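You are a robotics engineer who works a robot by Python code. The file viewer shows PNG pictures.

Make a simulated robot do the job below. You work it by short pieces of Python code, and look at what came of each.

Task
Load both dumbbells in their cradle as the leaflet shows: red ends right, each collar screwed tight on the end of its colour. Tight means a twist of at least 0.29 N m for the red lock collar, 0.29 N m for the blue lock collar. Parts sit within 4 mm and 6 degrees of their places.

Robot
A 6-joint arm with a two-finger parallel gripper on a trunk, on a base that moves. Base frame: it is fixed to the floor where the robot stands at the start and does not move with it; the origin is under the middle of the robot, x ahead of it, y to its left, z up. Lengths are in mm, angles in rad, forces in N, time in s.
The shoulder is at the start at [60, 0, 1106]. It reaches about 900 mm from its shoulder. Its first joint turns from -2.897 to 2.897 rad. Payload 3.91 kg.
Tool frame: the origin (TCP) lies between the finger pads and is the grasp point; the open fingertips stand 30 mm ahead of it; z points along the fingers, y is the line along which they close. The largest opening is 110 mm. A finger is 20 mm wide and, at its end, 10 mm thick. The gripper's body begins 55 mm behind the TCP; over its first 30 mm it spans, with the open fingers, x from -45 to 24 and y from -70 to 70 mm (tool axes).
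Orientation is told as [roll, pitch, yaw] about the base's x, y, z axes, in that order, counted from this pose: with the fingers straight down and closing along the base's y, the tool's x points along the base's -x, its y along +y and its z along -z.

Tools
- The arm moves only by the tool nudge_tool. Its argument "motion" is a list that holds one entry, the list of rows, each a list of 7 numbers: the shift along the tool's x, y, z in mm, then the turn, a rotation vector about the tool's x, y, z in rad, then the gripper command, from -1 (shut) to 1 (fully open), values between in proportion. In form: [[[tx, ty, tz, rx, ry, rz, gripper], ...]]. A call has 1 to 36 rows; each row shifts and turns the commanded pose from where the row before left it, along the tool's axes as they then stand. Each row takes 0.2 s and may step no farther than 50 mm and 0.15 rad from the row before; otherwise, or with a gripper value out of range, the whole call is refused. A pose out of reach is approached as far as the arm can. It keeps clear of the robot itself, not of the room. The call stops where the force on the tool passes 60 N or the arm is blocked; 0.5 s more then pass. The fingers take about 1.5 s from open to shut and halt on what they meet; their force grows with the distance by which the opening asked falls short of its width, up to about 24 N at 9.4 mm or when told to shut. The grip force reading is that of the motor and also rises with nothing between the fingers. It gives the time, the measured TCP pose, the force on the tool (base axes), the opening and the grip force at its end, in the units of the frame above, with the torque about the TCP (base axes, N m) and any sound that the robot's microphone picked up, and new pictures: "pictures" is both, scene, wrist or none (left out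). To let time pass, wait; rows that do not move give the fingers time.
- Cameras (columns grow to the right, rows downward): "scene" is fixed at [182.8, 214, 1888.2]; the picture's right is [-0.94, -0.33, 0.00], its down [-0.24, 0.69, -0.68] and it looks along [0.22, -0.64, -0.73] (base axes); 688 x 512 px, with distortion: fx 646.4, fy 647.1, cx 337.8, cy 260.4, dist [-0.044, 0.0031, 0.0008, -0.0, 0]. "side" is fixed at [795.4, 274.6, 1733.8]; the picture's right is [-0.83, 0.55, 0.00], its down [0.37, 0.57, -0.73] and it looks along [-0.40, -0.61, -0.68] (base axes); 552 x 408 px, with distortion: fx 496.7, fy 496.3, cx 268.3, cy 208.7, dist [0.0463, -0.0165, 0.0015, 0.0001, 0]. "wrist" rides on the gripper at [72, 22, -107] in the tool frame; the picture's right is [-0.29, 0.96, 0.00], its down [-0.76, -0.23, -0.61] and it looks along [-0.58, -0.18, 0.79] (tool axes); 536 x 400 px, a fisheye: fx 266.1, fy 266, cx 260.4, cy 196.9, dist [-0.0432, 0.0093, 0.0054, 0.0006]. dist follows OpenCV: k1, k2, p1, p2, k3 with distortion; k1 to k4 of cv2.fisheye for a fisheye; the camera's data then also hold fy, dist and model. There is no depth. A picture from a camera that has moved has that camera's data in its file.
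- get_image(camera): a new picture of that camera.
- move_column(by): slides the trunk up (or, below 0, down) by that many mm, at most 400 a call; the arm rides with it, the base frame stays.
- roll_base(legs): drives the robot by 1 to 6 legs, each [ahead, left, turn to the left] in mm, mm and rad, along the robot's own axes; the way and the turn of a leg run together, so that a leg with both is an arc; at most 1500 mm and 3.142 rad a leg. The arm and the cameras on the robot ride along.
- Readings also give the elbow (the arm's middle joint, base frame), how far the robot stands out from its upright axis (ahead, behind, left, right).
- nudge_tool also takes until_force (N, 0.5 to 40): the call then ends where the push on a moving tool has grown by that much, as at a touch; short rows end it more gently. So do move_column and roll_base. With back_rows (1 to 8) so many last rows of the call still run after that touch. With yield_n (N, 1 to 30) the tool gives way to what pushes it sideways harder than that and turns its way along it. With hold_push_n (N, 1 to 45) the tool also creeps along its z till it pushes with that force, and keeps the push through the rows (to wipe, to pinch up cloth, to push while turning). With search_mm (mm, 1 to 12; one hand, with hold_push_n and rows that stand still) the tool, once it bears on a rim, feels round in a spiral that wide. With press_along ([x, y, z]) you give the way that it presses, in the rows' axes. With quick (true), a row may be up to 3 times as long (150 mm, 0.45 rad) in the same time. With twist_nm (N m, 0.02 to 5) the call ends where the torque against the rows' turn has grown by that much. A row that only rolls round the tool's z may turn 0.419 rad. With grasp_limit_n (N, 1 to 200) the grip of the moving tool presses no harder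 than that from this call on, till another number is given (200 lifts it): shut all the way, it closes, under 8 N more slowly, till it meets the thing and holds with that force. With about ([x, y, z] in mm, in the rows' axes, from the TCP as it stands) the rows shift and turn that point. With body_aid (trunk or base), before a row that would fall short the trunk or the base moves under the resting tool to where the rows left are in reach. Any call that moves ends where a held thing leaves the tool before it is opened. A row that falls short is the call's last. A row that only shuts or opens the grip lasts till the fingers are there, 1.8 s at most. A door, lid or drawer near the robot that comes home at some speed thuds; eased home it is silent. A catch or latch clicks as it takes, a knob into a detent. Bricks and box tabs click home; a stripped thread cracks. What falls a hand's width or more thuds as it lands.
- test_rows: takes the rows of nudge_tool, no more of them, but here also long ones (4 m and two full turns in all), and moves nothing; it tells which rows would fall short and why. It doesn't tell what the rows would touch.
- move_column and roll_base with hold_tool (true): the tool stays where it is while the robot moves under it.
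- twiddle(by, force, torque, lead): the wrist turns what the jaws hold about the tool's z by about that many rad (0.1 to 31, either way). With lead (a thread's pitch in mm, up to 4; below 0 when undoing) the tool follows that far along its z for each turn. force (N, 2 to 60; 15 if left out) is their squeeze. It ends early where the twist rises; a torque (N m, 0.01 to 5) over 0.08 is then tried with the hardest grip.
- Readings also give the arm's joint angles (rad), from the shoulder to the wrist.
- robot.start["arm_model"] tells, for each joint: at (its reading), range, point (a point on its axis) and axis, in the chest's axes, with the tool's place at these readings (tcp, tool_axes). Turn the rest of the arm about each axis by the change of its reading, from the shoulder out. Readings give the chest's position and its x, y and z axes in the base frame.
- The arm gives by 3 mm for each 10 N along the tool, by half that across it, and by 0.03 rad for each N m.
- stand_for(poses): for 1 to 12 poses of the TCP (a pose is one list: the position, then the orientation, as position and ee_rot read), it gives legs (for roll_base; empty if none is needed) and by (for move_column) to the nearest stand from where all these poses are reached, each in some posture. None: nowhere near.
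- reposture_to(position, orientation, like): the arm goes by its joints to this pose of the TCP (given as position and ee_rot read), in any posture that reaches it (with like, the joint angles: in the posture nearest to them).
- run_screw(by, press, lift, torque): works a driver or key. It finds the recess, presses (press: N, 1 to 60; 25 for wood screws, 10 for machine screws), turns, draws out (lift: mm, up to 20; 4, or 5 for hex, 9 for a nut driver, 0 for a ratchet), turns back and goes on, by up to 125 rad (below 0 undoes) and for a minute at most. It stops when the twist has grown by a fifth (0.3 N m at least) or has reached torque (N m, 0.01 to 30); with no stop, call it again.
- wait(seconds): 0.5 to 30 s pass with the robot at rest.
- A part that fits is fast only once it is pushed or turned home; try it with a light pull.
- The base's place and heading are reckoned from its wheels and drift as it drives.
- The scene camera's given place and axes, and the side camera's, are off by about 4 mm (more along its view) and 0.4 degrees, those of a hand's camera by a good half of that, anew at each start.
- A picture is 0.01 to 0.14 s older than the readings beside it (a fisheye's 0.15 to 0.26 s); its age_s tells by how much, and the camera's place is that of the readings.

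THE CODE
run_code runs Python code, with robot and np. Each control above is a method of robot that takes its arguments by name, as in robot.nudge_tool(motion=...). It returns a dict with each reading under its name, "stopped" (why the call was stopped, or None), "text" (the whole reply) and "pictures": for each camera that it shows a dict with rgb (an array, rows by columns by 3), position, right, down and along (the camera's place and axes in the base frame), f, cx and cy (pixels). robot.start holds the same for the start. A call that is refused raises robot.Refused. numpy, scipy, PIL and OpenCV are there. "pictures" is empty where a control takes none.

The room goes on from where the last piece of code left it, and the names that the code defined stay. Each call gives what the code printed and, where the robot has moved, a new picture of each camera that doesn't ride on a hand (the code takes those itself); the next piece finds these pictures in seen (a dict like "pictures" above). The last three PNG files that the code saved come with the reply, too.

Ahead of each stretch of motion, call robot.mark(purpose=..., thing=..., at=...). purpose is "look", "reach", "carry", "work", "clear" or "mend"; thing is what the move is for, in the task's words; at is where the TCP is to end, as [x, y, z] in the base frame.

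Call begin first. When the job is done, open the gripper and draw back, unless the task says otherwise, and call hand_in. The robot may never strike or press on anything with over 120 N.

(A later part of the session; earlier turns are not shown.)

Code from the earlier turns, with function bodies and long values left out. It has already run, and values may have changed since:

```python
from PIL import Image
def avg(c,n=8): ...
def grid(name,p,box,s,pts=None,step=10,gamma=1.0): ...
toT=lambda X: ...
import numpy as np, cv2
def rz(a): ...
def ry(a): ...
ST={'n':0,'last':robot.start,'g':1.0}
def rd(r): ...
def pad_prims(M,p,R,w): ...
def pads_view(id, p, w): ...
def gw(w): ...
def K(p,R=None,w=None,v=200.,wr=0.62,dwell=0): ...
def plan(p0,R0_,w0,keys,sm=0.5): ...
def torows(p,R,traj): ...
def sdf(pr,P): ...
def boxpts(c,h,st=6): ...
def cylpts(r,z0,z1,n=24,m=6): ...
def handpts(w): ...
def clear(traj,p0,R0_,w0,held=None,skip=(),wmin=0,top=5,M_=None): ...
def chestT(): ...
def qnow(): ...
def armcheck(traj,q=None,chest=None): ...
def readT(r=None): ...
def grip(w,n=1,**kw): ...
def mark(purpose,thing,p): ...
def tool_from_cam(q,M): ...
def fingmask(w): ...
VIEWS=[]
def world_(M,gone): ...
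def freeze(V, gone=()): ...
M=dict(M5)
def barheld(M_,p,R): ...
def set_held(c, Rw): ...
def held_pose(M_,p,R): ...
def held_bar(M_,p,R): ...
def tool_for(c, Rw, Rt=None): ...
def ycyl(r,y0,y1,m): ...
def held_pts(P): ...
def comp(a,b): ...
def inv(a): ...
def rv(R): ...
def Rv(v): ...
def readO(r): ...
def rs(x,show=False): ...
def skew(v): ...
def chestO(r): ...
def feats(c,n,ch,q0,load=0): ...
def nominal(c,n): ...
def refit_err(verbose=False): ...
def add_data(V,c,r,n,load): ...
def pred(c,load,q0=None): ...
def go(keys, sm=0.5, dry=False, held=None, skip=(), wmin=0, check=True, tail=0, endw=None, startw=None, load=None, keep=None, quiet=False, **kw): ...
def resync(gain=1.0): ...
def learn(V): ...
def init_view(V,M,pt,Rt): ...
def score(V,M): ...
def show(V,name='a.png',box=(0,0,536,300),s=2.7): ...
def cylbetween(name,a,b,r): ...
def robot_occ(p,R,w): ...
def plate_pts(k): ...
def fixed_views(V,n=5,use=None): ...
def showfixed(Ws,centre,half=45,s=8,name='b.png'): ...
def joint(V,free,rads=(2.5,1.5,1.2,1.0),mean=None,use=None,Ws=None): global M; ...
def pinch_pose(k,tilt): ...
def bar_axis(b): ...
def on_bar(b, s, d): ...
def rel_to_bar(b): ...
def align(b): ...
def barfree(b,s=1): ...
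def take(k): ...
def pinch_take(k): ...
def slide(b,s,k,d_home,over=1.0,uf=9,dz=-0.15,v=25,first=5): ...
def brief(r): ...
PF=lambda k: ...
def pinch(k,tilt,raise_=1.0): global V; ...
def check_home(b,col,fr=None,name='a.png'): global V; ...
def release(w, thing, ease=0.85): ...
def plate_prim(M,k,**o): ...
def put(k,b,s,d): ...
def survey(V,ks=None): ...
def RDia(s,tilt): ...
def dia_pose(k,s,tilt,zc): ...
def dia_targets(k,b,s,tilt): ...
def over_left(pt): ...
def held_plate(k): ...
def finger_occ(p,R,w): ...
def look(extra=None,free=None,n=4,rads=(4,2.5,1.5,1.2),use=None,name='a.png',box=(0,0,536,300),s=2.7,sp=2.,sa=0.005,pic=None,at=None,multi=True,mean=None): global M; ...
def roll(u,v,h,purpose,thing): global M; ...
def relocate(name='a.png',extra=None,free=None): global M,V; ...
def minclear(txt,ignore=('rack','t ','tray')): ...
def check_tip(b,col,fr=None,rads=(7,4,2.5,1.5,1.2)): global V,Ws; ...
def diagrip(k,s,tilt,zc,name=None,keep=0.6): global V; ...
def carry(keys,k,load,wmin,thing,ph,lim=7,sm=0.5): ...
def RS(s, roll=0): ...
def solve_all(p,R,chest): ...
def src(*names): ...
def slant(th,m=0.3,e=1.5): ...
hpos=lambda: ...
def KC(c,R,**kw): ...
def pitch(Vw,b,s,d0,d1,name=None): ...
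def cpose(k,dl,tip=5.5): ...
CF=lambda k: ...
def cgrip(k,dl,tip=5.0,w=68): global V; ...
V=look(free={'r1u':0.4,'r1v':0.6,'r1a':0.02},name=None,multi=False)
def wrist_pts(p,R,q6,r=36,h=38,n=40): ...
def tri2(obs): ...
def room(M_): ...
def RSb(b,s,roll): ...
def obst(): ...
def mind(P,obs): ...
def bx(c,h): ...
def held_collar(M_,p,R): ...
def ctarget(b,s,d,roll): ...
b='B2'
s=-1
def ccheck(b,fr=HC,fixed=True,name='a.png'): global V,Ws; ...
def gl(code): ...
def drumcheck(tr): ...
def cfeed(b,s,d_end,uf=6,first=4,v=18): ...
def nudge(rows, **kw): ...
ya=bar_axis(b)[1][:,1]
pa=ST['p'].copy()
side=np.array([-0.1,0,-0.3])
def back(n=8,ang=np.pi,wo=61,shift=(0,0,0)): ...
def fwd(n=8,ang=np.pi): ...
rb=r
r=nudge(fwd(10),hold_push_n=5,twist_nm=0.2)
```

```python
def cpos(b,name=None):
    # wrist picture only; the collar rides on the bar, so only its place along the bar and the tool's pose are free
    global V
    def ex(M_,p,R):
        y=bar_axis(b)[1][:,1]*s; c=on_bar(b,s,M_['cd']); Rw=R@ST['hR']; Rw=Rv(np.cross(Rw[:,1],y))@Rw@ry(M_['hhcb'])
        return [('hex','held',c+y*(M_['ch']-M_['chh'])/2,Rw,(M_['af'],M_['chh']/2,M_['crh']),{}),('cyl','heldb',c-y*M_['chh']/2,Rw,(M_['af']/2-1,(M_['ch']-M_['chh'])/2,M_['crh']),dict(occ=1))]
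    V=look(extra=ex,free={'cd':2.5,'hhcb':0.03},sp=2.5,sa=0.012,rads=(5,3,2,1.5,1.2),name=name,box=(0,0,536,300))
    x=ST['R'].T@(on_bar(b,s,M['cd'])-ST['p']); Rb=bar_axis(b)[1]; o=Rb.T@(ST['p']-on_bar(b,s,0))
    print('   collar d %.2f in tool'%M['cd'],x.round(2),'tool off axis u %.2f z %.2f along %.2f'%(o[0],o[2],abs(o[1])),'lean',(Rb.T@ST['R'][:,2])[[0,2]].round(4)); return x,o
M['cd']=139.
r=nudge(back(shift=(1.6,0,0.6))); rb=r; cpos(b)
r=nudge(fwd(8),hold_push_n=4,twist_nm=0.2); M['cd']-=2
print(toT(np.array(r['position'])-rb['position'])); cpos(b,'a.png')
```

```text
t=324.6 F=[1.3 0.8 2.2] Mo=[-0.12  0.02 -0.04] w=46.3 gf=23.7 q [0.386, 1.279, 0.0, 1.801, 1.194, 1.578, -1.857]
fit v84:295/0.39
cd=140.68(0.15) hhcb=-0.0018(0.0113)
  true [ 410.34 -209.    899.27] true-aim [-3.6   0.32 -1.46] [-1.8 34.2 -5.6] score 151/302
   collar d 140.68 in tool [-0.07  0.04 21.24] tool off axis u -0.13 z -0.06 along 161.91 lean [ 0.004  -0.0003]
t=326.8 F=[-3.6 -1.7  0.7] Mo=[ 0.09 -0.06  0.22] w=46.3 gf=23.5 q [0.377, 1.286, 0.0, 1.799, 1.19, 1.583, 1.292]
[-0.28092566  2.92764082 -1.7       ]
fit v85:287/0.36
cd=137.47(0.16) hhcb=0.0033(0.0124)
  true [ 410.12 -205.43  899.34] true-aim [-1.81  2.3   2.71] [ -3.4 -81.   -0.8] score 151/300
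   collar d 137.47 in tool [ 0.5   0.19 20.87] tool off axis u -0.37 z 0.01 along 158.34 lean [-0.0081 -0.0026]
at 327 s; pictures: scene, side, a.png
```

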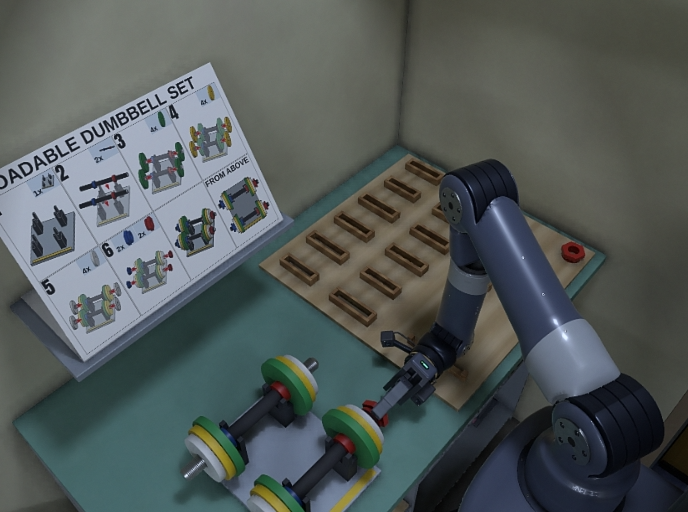

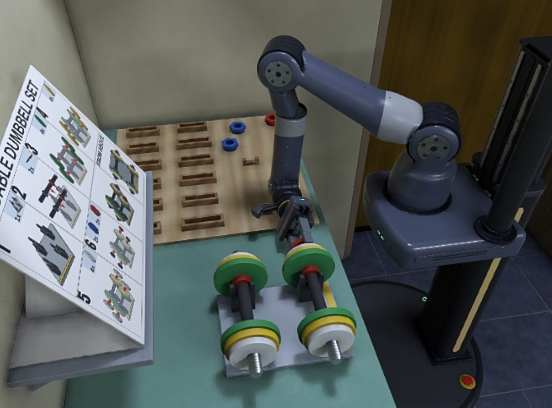

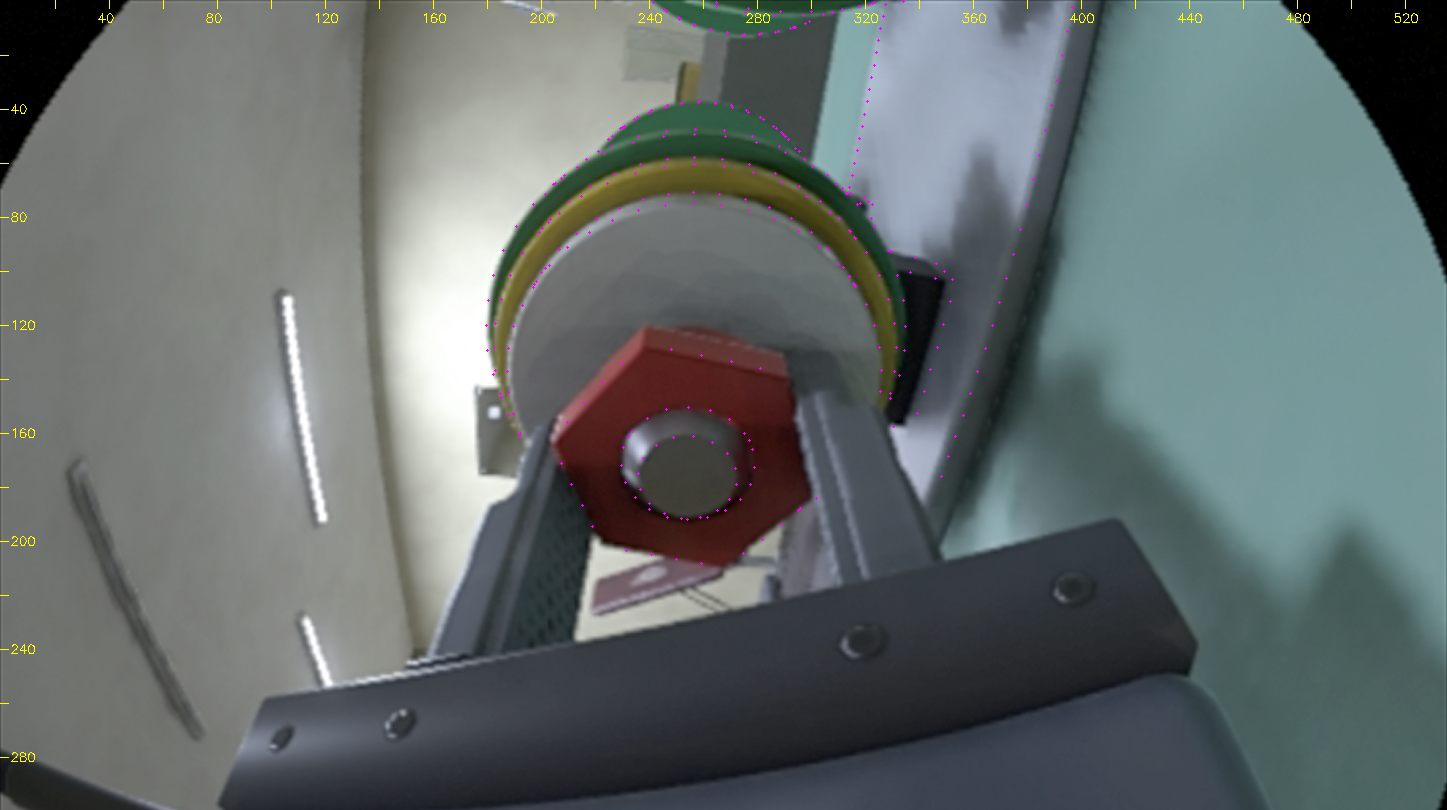

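```python
LEAD=6.35
def back2(dz,du=0,dzz=0,n=8,ang=np.pi,wo=61):
    g=gw(wo); sh=ST['R'].T@np.array([du,0,dzz])+[0,0,dz]
    rows=[[0,0,0,0,0,0,g]]; R_=np.eye(3)
    for i in range(n):
        rows.append([*(R_.T@sh/n),0,0,-ang/n,g]); R_=R_@rz(-ang/n)
    return rows+[[0,0,0,0,0,0,-1]]
def fwd2(n=8,ang=np.pi): return [[0,0,LEAD*ang/n/2/np.pi,0,0,ang/n,-1]]*n
try:
    r=nudge(back2(-6.0,0.2,0)); rb=r; x,o=cpos(b)
    r=nudge(fwd2(),twist_nm=0.2); M['cd']-=3.2; x,o=cpos(b,'a.png')
except robot.Refused as e: print('refused',e)
```

```text
t=330.2 F=[-1.4 -1.9  1.9] Mo=[ 0.01  0.01 -0.01] w=46.3 gf=23.8 q [0.396, 1.283, 0.0, 1.796, 1.183, 1.583, -1.847]
fit v86:312/0.39
cd=138.71(0.15) hhcb=0.0127(0.0105)
  true [ 410.15 -212.69  898.99] true-aim [-0.2  -1.26 -0.37] [  6.1  79.  -13.1] score 158/321
   collar d 138.71 in tool [-0.25  0.17 26.9 ] tool off axis u -0.31 z -0.34 along 165.60 lean [0.0051 0.0034]
t=332.3 F=[-2.8 -2.7 -0.6] Mo=[ 0.19 -0.02  0.22] w=46.3 gf=24.3 q [0.387, 1.285, 0.0, 1.796, 1.183, 1.585, 1.292]
fit v87:281/0.34
cd=136.01(0.21) hhcb=-0.0087(0.0129)
  true [ 410.35 -209.1   899.42] true-aim [0.17 0.41 0.43] [ -5.7 -27.6  10.3] score 147/289
   collar d 136.01 in tool [ 0.23  0.14 26.  ] tool off axis u -0.13 z 0.10 along 162.02 lean [-0.0052 -0.0022]
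at 332 s; pictures: scene, side, a.png
```

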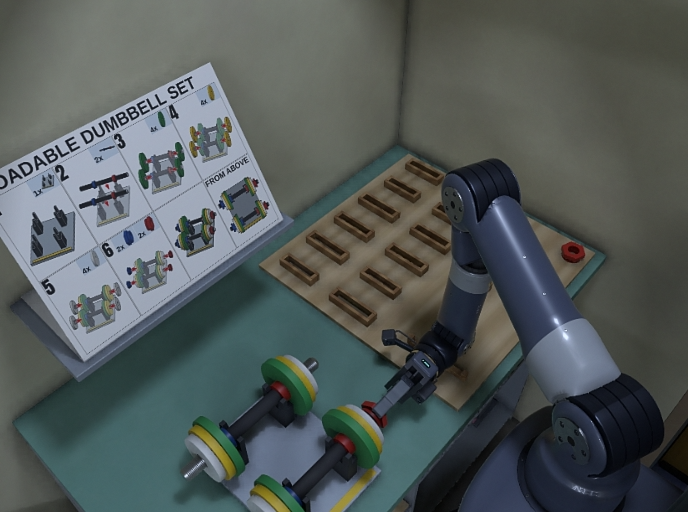

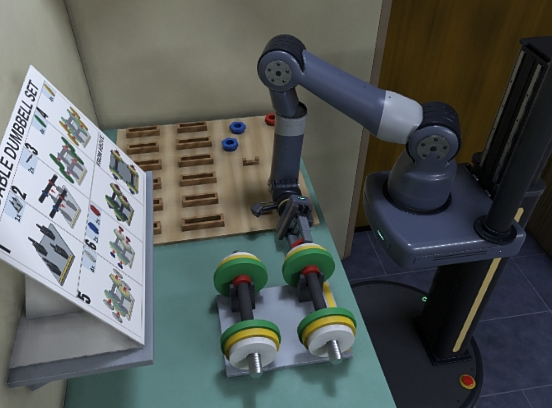

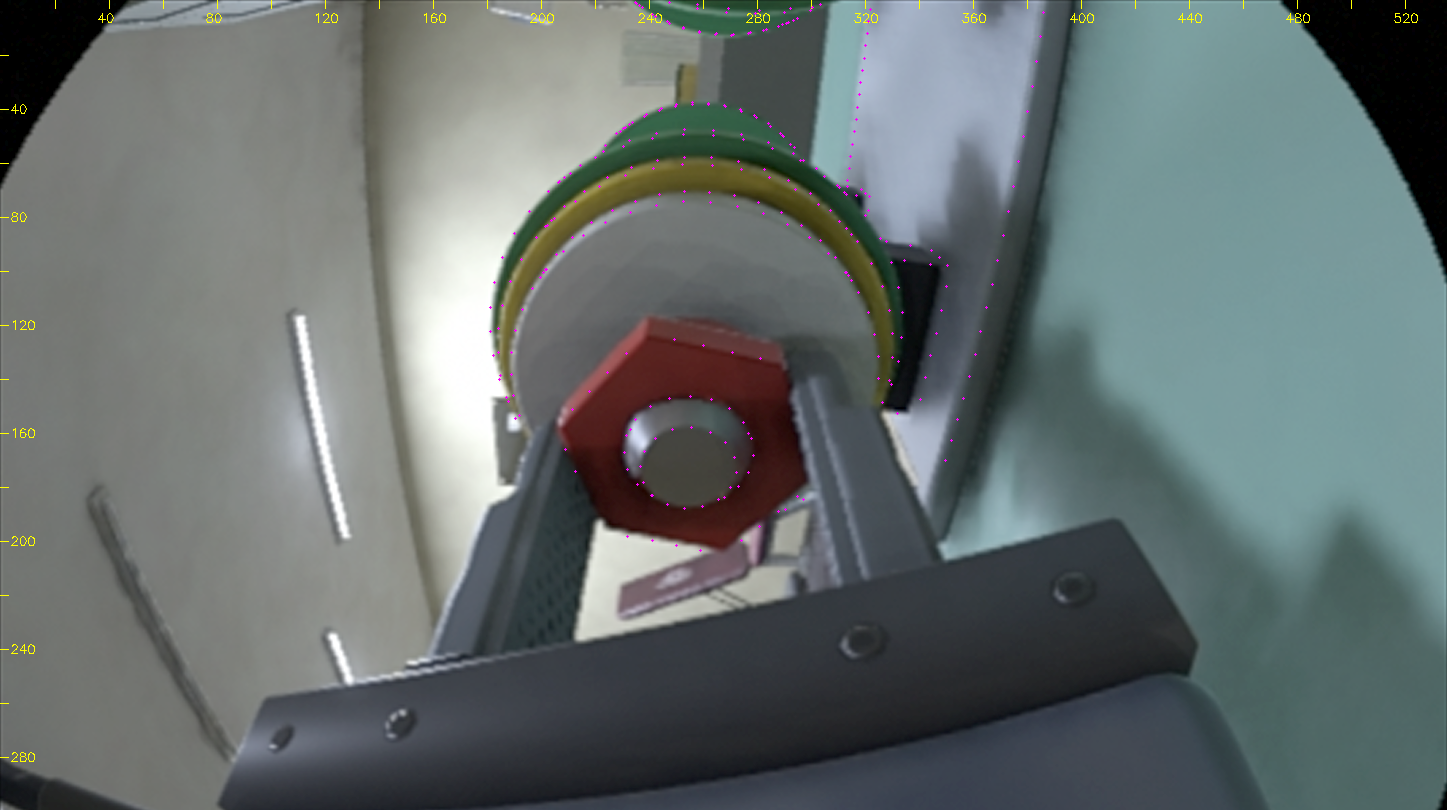

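```python
LEAD=3.3; LOG=[]
def stroke(dz=0,du=0,dzz=0,n=8,ang=np.pi,tw=0.2,name=None):
    r=nudge(back2(dz,du,dzz,ang=ang)); x0,o0=cpos(b); d0=M['cd']
    r=nudge(fwd2(n,ang),twist_nm=tw); M['cd']-=LEAD/2; x1,o1=cpos(b,name); LOG.append((d0,M['cd'],x0[2],x1[2],o0[1],o1[1])); return r,x0,x1
dz=-0.8
for i in range(3):
    r,x0,x1=stroke(dz,name='a.png'); dz=float(np.clip((x0[2]+x1[2])/2-26,-1.5,1.5))*0.7
    if r['stopped']: break
print(np.round(LOG,2))
```

```text
t=336.6 F=[1.9 1.4 0.1] Mo=[-0.   -0.07  0.  ] w=46.3 gf=24.0 q [0.387, 1.281, 0.0, 1.798, 1.189, 1.581, -1.854]
fit v88:303/0.45
cd=136.63(0.17) hhcb=-0.0067(0.0096)
  true [ 410.23 -210.22  899.32] true-aim [-0.12 -0.31 -0.1 ] [ 2.9 21.  -8. ] score 154/316
   collar d 136.63 in tool [-0.15 -0.07 26.5 ] tool off axis u -0.24 z -0.00 along 163.13 lean [0.0027 0.0006]
t=338.7 F=[-3.9  1.6 -0.1] Mo=[ 0.06 -0.07  0.19] w=46.3 gf=24.0 q [0.38, 1.285, 0.0, 1.798, 1.187, 1.583, 1.297]
fit v89:281/0.32
cd=134.10(0.20) hhcb=0.0009(0.0120)
  true [ 410.38 -206.92  899.56] true-aim [0.14 1.64 0.23] [-4.9 -1.   9.4] score 150/289
   collar d 134.10 in tool [ 0.21  0.21 25.74] tool off axis u -0.10 z 0.23 along 159.84 lean [-0.0066 -0.0043]
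t=342.9 F=[1.3 1.9 2.5] Mo=[0.01 0.02 0.  ] w=46.3 gf=23.8 q [0.384, 1.281, 0.0, 1.803, 1.196, 1.58, -1.859]
fit v90:304/0.46
cd=135.51(0.19) hhcb=0.0168(0.0135)
  true [ 409.99 -208.09  899.23] true-aim [-0.39 -1.25 -0.32] [  3.3   3.8 -13.9] score 148/313
   collar d 135.51 in tool [-3.200e-01  1.000e-02  2.549e+01] tool off axis u -0.48 z -0.09 along 161.00 lean [ 0.0073 -0.001 ]
t=345.0 F=[-4.   2.2 -1. ] Mo=[ 0.17 -0.02  0.18] w=46.3 gf=23.8 q [0.375, 1.285, 0.0, 1.799, 1.194, 1.581, 1.292]
fit v91:281/0.34
cd=130.23(0.16) hhcb=0.0154(0.0126)
  true [ 410.72 -204.99  899.5 ] true-aim [0.7  1.44 0.27] [ -1.4 -35.1  13.8] score 151/294
   collar d 130.23 in tool [-0.09  0.08 27.68] tool off axis u 0.23 z 0.17 along 157.91 lean [-0.0064 -0.0022]
t=349.2 F=[1.  1.1 1.6] Mo=[ 0.1  -0.05 -0.05] w=46.3 gf=24.1 q [0.377, 1.283, 0.0, 1.801, 1.199, 1.581, -1.854]
fit v92:302/0.47
cd=131.33(0.21) hhcb=-0.0020(0.0106)
  true [ 410.   -205.79  899.24] true-aim [-0.72 -1.21 -0.26] [  2.6  39.  -12.1] score 145/317
   collar d 131.33 in tool [-0.34 -0.04 27.38] tool off axis u -0.49 z -0.09 along 158.71 lean [0.0056 0.0003]
t=351.2 F=[-2.6  0.6  0.6] Mo=[ 0.01 -0.07  0.22] w=46.3 gf=23.8 q [0.368, 1.285, 0.0, 1.799, 1.197, 1.581, 1.286]
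fit v93:291/0.32
cd=128.27(0.17) hhcb=0.0156(0.0131)
  true [ 410.77 -203.01  899.43] true-aim [0.76 1.13 0.2 ] [ -2.2 -77.4  16.3] score 157/303
   collar d 128.27 in tool [-1.000e-02  6.000e-02  2.766e+01] tool off axis u 0.28 z 0.11 along 155.93 lean [-0.0106 -0.0018]
[[ 136.63  134.1    26.5    25.74 -163.13 -159.84]
 [ 135.51  130.23   25.49   27.68 -161.   -157.91]
 [ 131.33  128.27   27.38   27.66 -158.71 -155.93]]
at 351 s; pictures: scene, side, a.png
```

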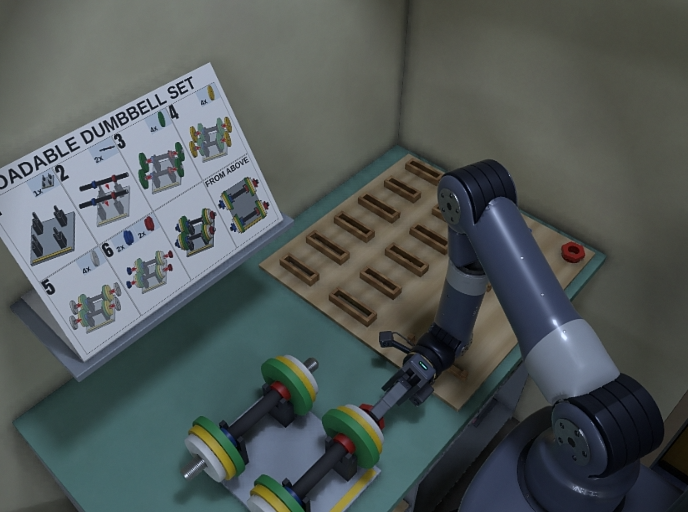

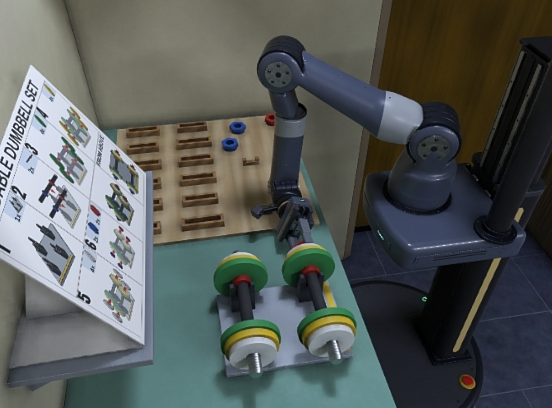

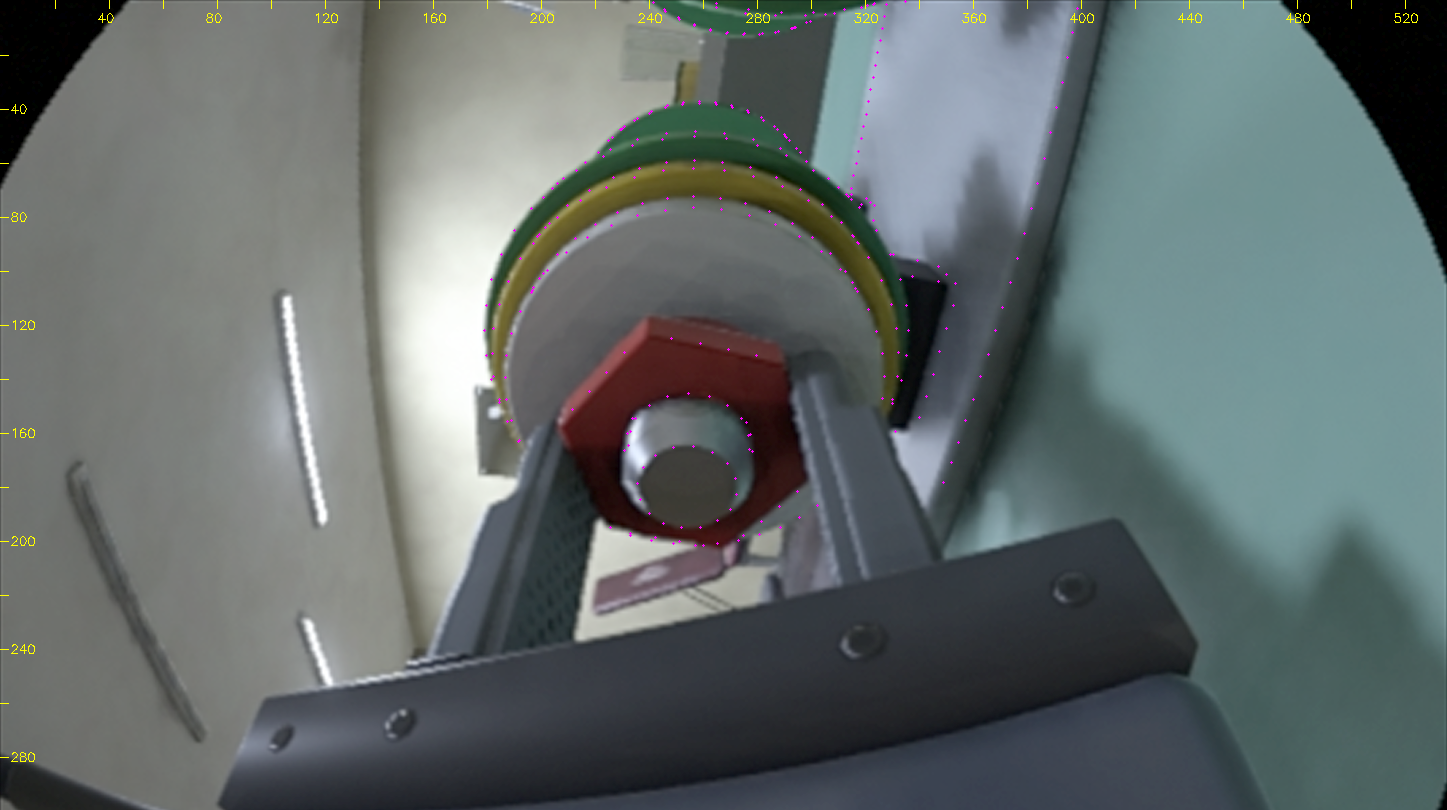

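```python
LEAD=4.0
for n_,tw in ((8,0.2),(8,0.2),(16,0.15)):
    r,x0,x1=stroke(0.2,n=n_,tw=tw,name='a.png')
    if r['stopped']: break
print(np.round(LOG,2))
```

```text
t=354.7 F=[2.  0.7 2.7] Mo=[-0.06  0.01  0.  ] w=46.3 gf=23.8 q [0.374, 1.281, 0.0, 1.806, 1.206, 1.576, -1.862]
fit v94:302/0.43
cd=128.79(0.22) hhcb=0.0040(0.0110)
  true [ 409.62 -204.71  899.42] true-aim [-1.15 -1.9  -0.01] [  0.9  65.  -17.5] score 151/318
   collar d 128.79 in tool [-0.61 -0.3  28.85] tool off axis u -0.87 z 0.10 along 157.63 lean [ 0.0068 -0.001 ]
t=356.8 F=[-2.5  0.5 -0.6] Mo=[ 0.09 -0.03  0.23] w=46.3 gf=23.9 q [0.365, 1.285, 0.0, 1.803, 1.204, 1.58, 1.286]
fit v95:282/0.38
cd=128.00(0.21) hhcb=0.0231(0.0142)
  true [ 410.67 -201.3   899.51] true-aim [1.03 1.41 0.09] [ -0.5 -22.   12.8] score 145/297
   collar d 128.00 in tool [-0.07  0.13 26.22] tool off axis u 0.17 z 0.18 along 154.21 lean [-0.006  -0.0014]
t=360.2 F=[2.6 1.2 1.5] Mo=[ 0.11 -0.06  0.01] w=46.3 gf=23.7 q [0.368, 1.283, 0.0, 1.81, 1.213, 1.576, -1.862]
fit v96:300/0.41
cd=125.73(0.16) hhcb=0.0022(0.0108)
  true [ 409.27 -202.97  899.47] true-aim [-1.4  -1.87 -0.04] [  2.1  28.5 -18.1] score 161/314
   collar d 125.73 in tool [-0.75 -0.45 30.17] tool off axis u -1.23 z 0.14 along 155.89 lean [0.0121 0.0005]
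t=362.4 F=[-3.7  1.7 -0.2] Mo=[ 0.27 -0.08  0.21] w=46.3 gf=23.8 q [0.36, 1.286, 0.0, 1.803, 1.21, 1.581, 1.288]
fit v97:286/0.37
cd=123.33(0.17) hhcb=0.0174(0.0137)
  true [ 410.9  -199.69  899.58] true-aim [1.6  1.27 0.11] [-1.8 -3.6 20. ] score 147/293
   collar d 123.33 in tool [-0.23  0.14 29.28] tool off axis u 0.40 z 0.25 along 152.61 lean [-0.0079 -0.0012]
t=365.8 F=[-0.5  2.2  1.7] Mo=[-0.    0.03 -0.12] w=46.3 gf=23.9 q [0.363, 1.281, 0.0, 1.808, 1.213, 1.574, -1.864]
fit v98:297/0.38
cd=123.46(0.18) hhcb=0.0017(0.0109)
  true [ 409.43 -200.74  899.19] true-aim [-1.47 -1.24 -0.38] [  0.8   0.5 -12.2] score 155/312
   collar d 123.46 in tool [-0.93 -0.19 30.2 ] tool off axis u -1.07 z -0.13 along 153.66 lean [ 0.0043 -0.0004]
t=366.7 F=[-4.9 -0.6  2.1] Mo=[0.09 0.03 0.07] w=46.3 gf=23.5 q [0.36, 1.285, 0.0, 1.806, 1.213, 1.578, -1.712]
  >> stopped in row 3: the torque grew by the amount asked; the commanded pose is now the measured one
fit v99:308/0.36
cd=123.16(0.19) hhcb=0.0020(0.0119)
  true [ 409.61 -200.1   899.17] true-aim [1.31 0.5  0.41] [-1.2 10.3 -2.8] score 167/318
   collar d 123.16 in tool [-0.8  -0.03 29.87] tool off axis u -0.89 z -0.16 along 153.02 lean [0.0034 0.0009]
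[[ 136.63  134.1    26.5    25.74 -163.13 -159.84]
 [ 135.51  130.23   25.49   27.68 -161.   -157.91]
 [ 131.33  128.27   27.38   27.66 -158.71 -155.93]
 [ 128.79  128.     28.85   26.22 -157.63 -154.21]
 [ 125.73  123.33   30.17   29.28 -155.89 -152.61]
 [ 123.46  123.16   30.2    29.87 -153.66 -153.02]]
at 367 s; pictures: scene, side, a.png
```

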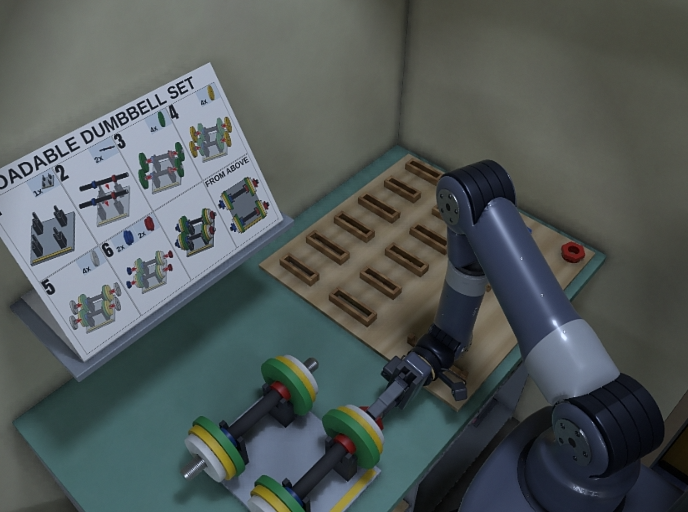

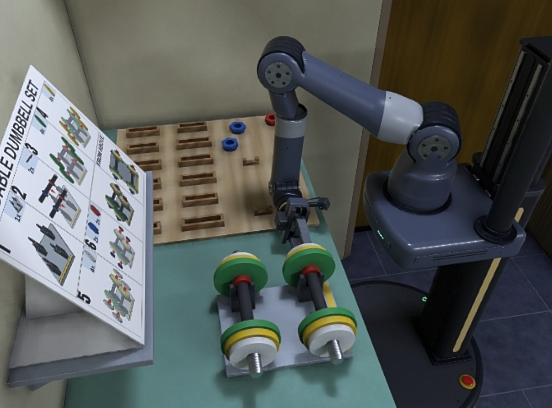

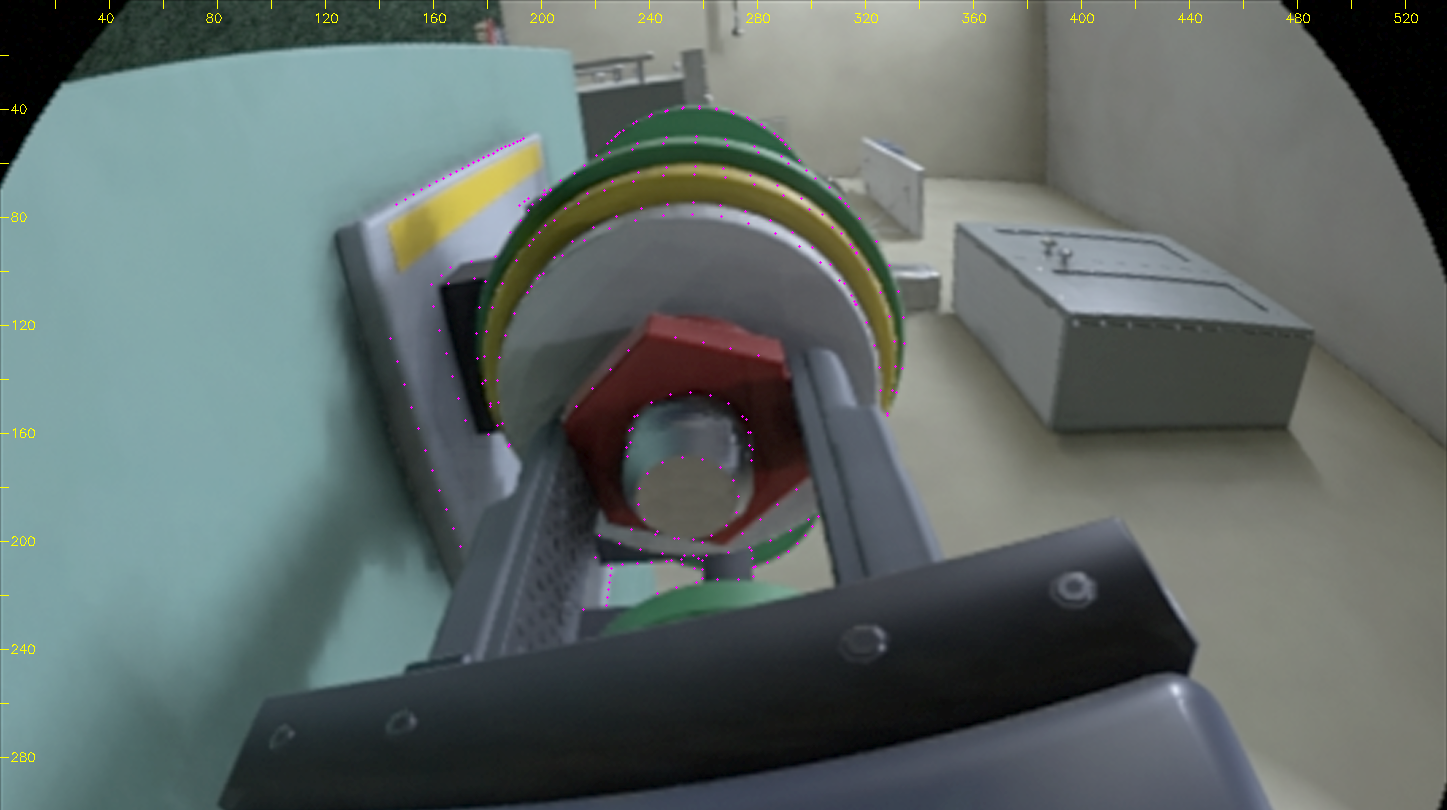

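```python
def twist(r): return -float(ST['R'][:,2]@toT(r['moment']))
qb=ST['last']['joint angles'][6]
r=nudge([[0,0,0.01,0,0,0.035,-1]]*24,twist_nm=0.42)
print(r['text']); print('turned',r['joint angles'][6]-qb,'twist now',twist(r))
cpos(b,'a.png')
```

```text
t=368.1 F=[-3.2 -0.7  2.4] Mo=[0.08 0.   0.01] w=46.3 gf=23.7 q [0.36, 1.283, 0.0, 1.805, 1.213, 1.578, -1.634]
  >> stopped in row 4: the torque grew by the amount asked; the commanded pose is now the measured one
time_s: 368.1
position: [305.1, -335.0, 906.5]
ee_rot: [1.567, -0.122, -0.395]
force: [-3.2, 0.6, 2.4]
moment: [0.07, -0.03, 0.01]
grip_width: 46.3
grasp_force: 23.7
joint angles: [0.36, 1.283, 0.0, 1.805, 1.213, 1.578, -1.634]
elbow: [246.0, -533.0, 1235.9]
joints allow a turn about the tool's z of: [4.538, -1.222]
trunk travel left (down, up): [-546.0, 44.0]
robot x, y, heading: [-59.7, -271.0, -0.396]
stands out: [444.0, 298.0, 296.0, 298.0]
chest position: [-70.7, -278.3, 1108.7]
chest axes: [[0.9233, -0.3839, 0.0074], [0.3839, 0.9233, 0.008], [-0.0099, -0.0046, 0.9999]]
stopped in row 4: the torque grew by the amount asked; the commanded pose is now the measured one
turned 0.07800000000000007 twist now -0.0003639769387235746
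fit v100:294/0.35
cd=123.69(0.21) hhcb=0.0058(0.0113)
  true [ 409.56 -200.39  899.46] true-aim [0.38 0.18 0.41] [ -1.1 -12.4  -1.5] score 162/308
   collar d 123.69 in tool [-0.89 -0.27 29.62] tool off axis u -0.94 z 0.14 along 153.31 lean [ 0.0009 -0.0001]
at 368 s; pictures: scene, side, a.png
```

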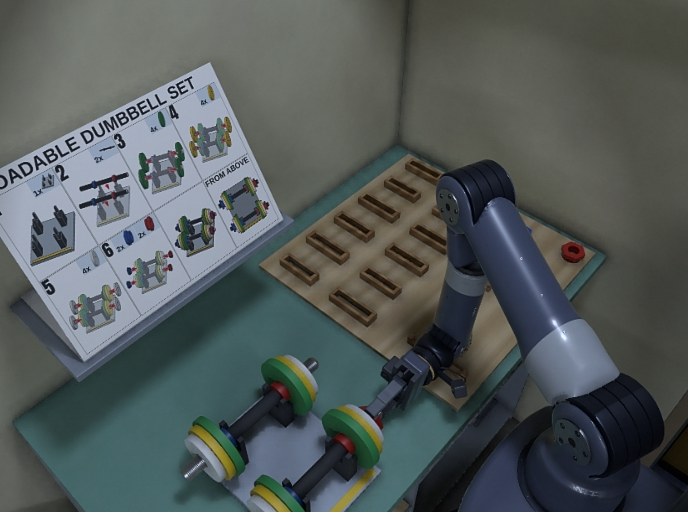

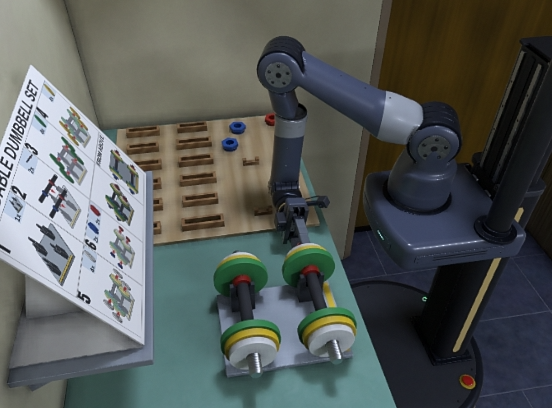

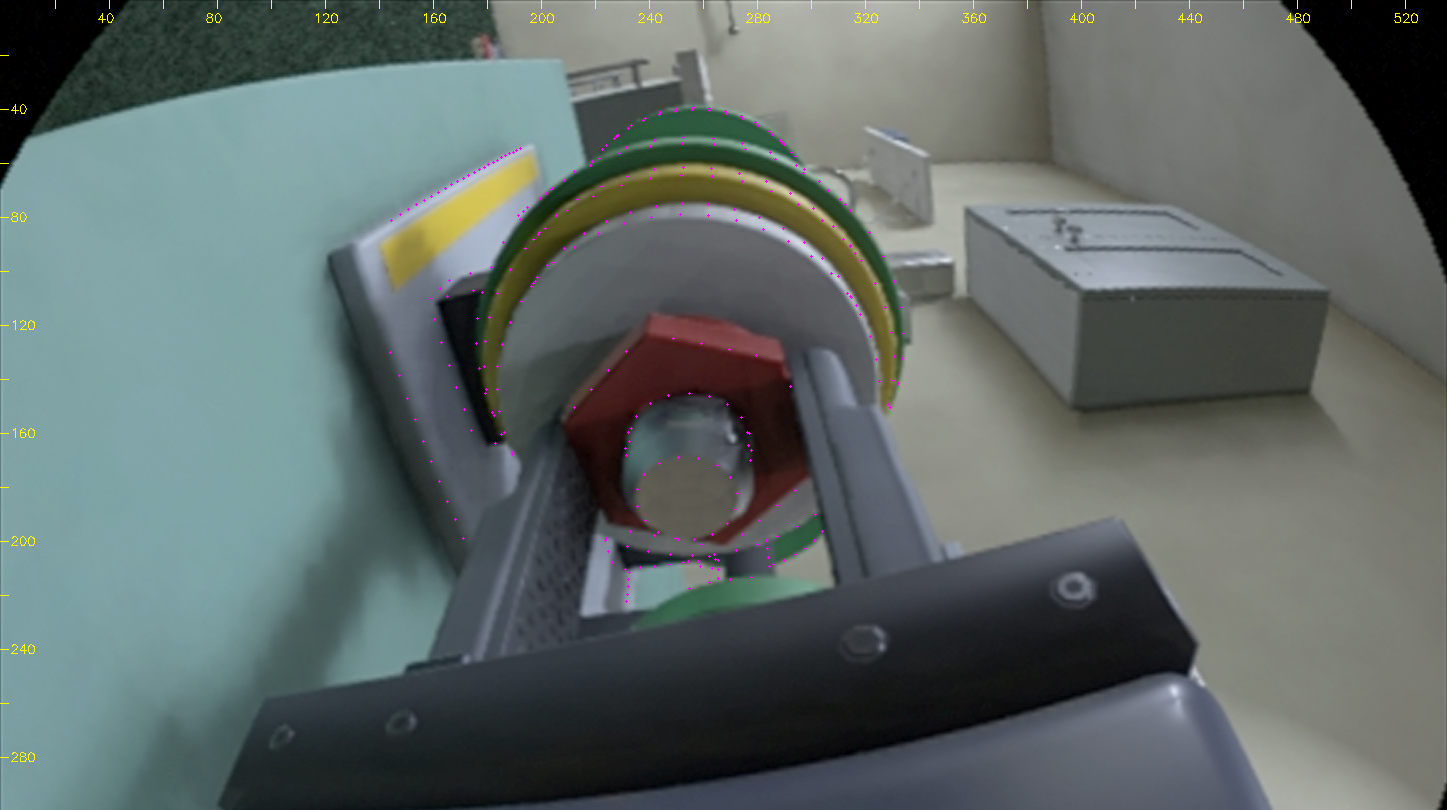

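```python
qb=ST['last']['joint angles'][6]
r=nudge([[0,0,0,0,0,0.014,-1]]*3+[[0,0,0,0,0,0,-1]]*4)
print(r['text'].split('\n')[3:6],r['text'].split('\n')[-1]); print('turned',r['joint angles'][6]-qb,'twist now',twist(r))
tw=[twist(robot.get_image(camera='wrist')) for i in range(6)] if 'moment' in robot.get_image(camera='wrist') else None
print(tw)
```

```text
t=369.5 F=[-1.9 -1.3  1.3] Mo=[ 0.04 -0.32 -0.14] w=46.3 gf=23.8 q [0.36, 1.283, 0.0, 1.803, 1.213, 1.58, -1.602]
['force: [-2.1, 0.5, 1.1]', 'mean force: [-2.22, -0.44, 1.26]', 'moment: [-0.09, -0.31, -0.14]'] chest axes: [[0.9234, -0.3839, 0.0074], [0.3838, 0.9234, 0.008], [-0.0099, -0.0046, 0.9999]]
turned 0.031999999999999806 twist now 0.32014060542780903
None
at 370 s; pictures: scene, side
```

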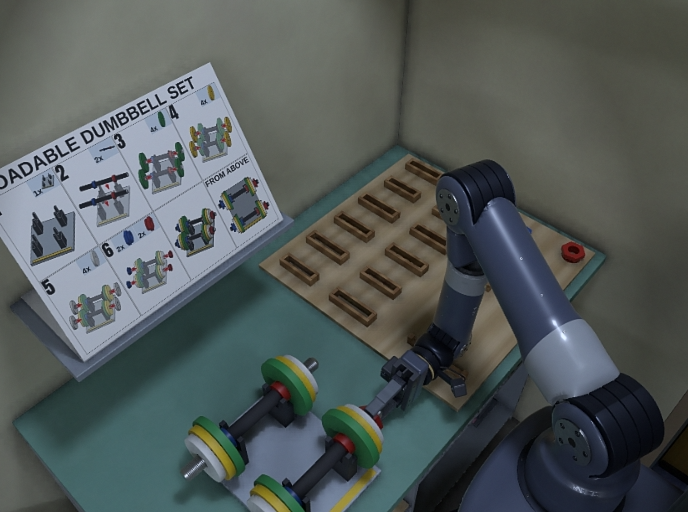

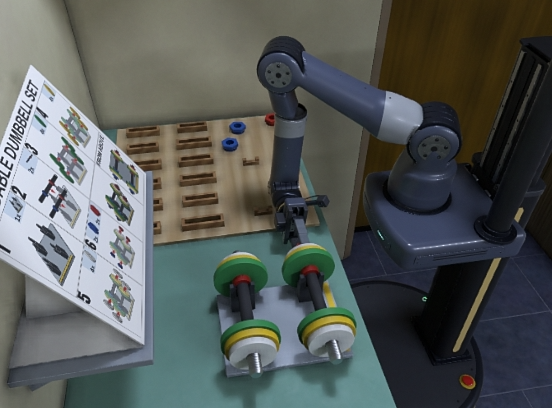

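```python
pA=VIEWS[100]['p']; pB=avg('wrist',4)
def relrot(pA,pB,c=(255,165),r0=0,r1=0):
    ia=grid(None,pA,(195,105,315,215),6,gamma=0.7); ib=grid(None,pB,(195,105,315,215),6,gamma=0.7)
    return ia,ib
ia,ib=relrot(pA,pB); df=np.clip(128+3*(ib.astype(int)-ia),0,255).astype(np.uint8)
Image.fromarray(np.hstack([ib,df])).save('a.png')
r=rd(robot.wait(seconds=0.5)); print(twist(r),r['joint angles'][6])
```

```text
0.1588833197674467 -1.6
at 370 s; pictures: scene, side, a.png
```

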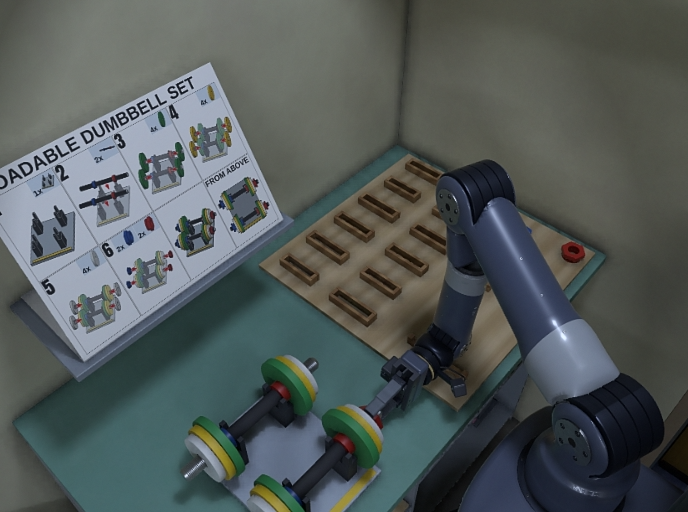

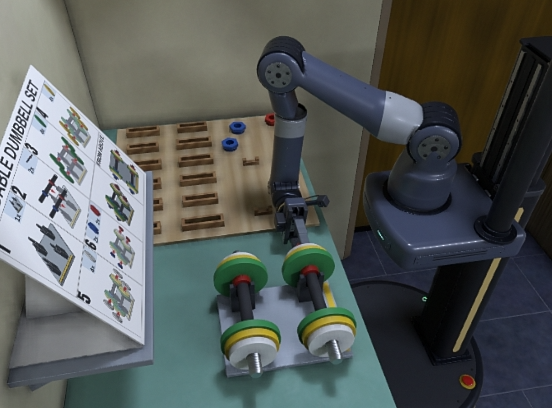

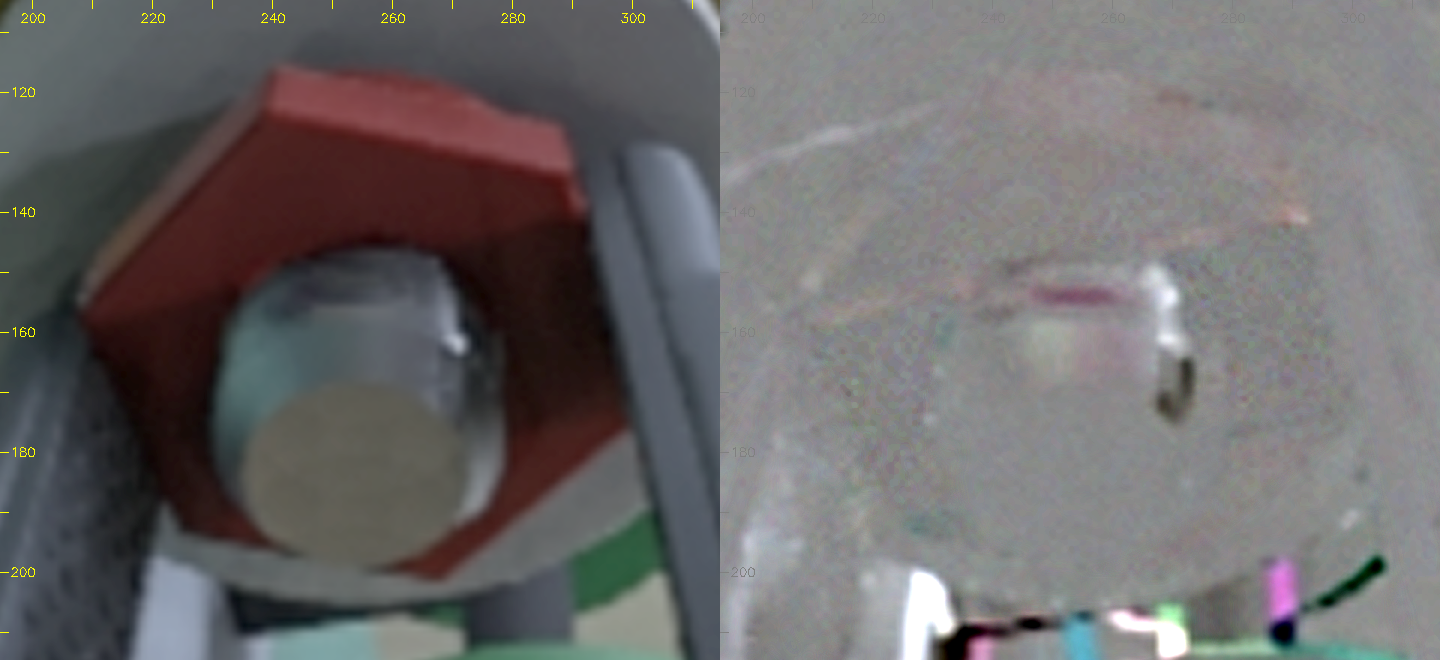

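```python
pSa=avg('scene',8); pDa=avg('side',8); pWa=avg('wrist',6)
qb=ST['last']['joint angles'][6]; t0=twist(ST['last'])
r=nudge([[0,0,0,0,0,0.02,-1]]*14,twist_nm=0.40)
print('turned',r['joint angles'][6]-qb,'twist before',t0,'now',twist(r))
pSb=avg('scene',8); pDb=avg('side',8)
def dif(pa_,pb_,box,s_):
    ia=grid(None,pa_,box,s_,step=0); ib=grid(None,pb_,box,s_,step=0); return np.hstack([ib,np.clip(128+5*(ib.astype(int)-ia),0,255).astype(np.uint8)])
Image.fromarray(np.vstack([dif(pSa,pSb,(240,380,400,510),4.5),dif(pDa,pDb,(240,230,400,380),4.5)])).save('a.png')
```

```text
t=373.4 F=[-2.1 -1.   1.5] Mo=[-0.3  -0.13  0.19] w=46.3 gf=23.7 q [0.358, 1.285, 0.0, 1.801, 1.211, 1.58, -1.386]
  >> stopped in row 13: the torque grew by the amount asked; the commanded pose is now the measured one
turned 0.2140000000000002 twist before 0.1588833197674467 now 0.13024671621046593
at 373 s; pictures: scene, side, a.png
```

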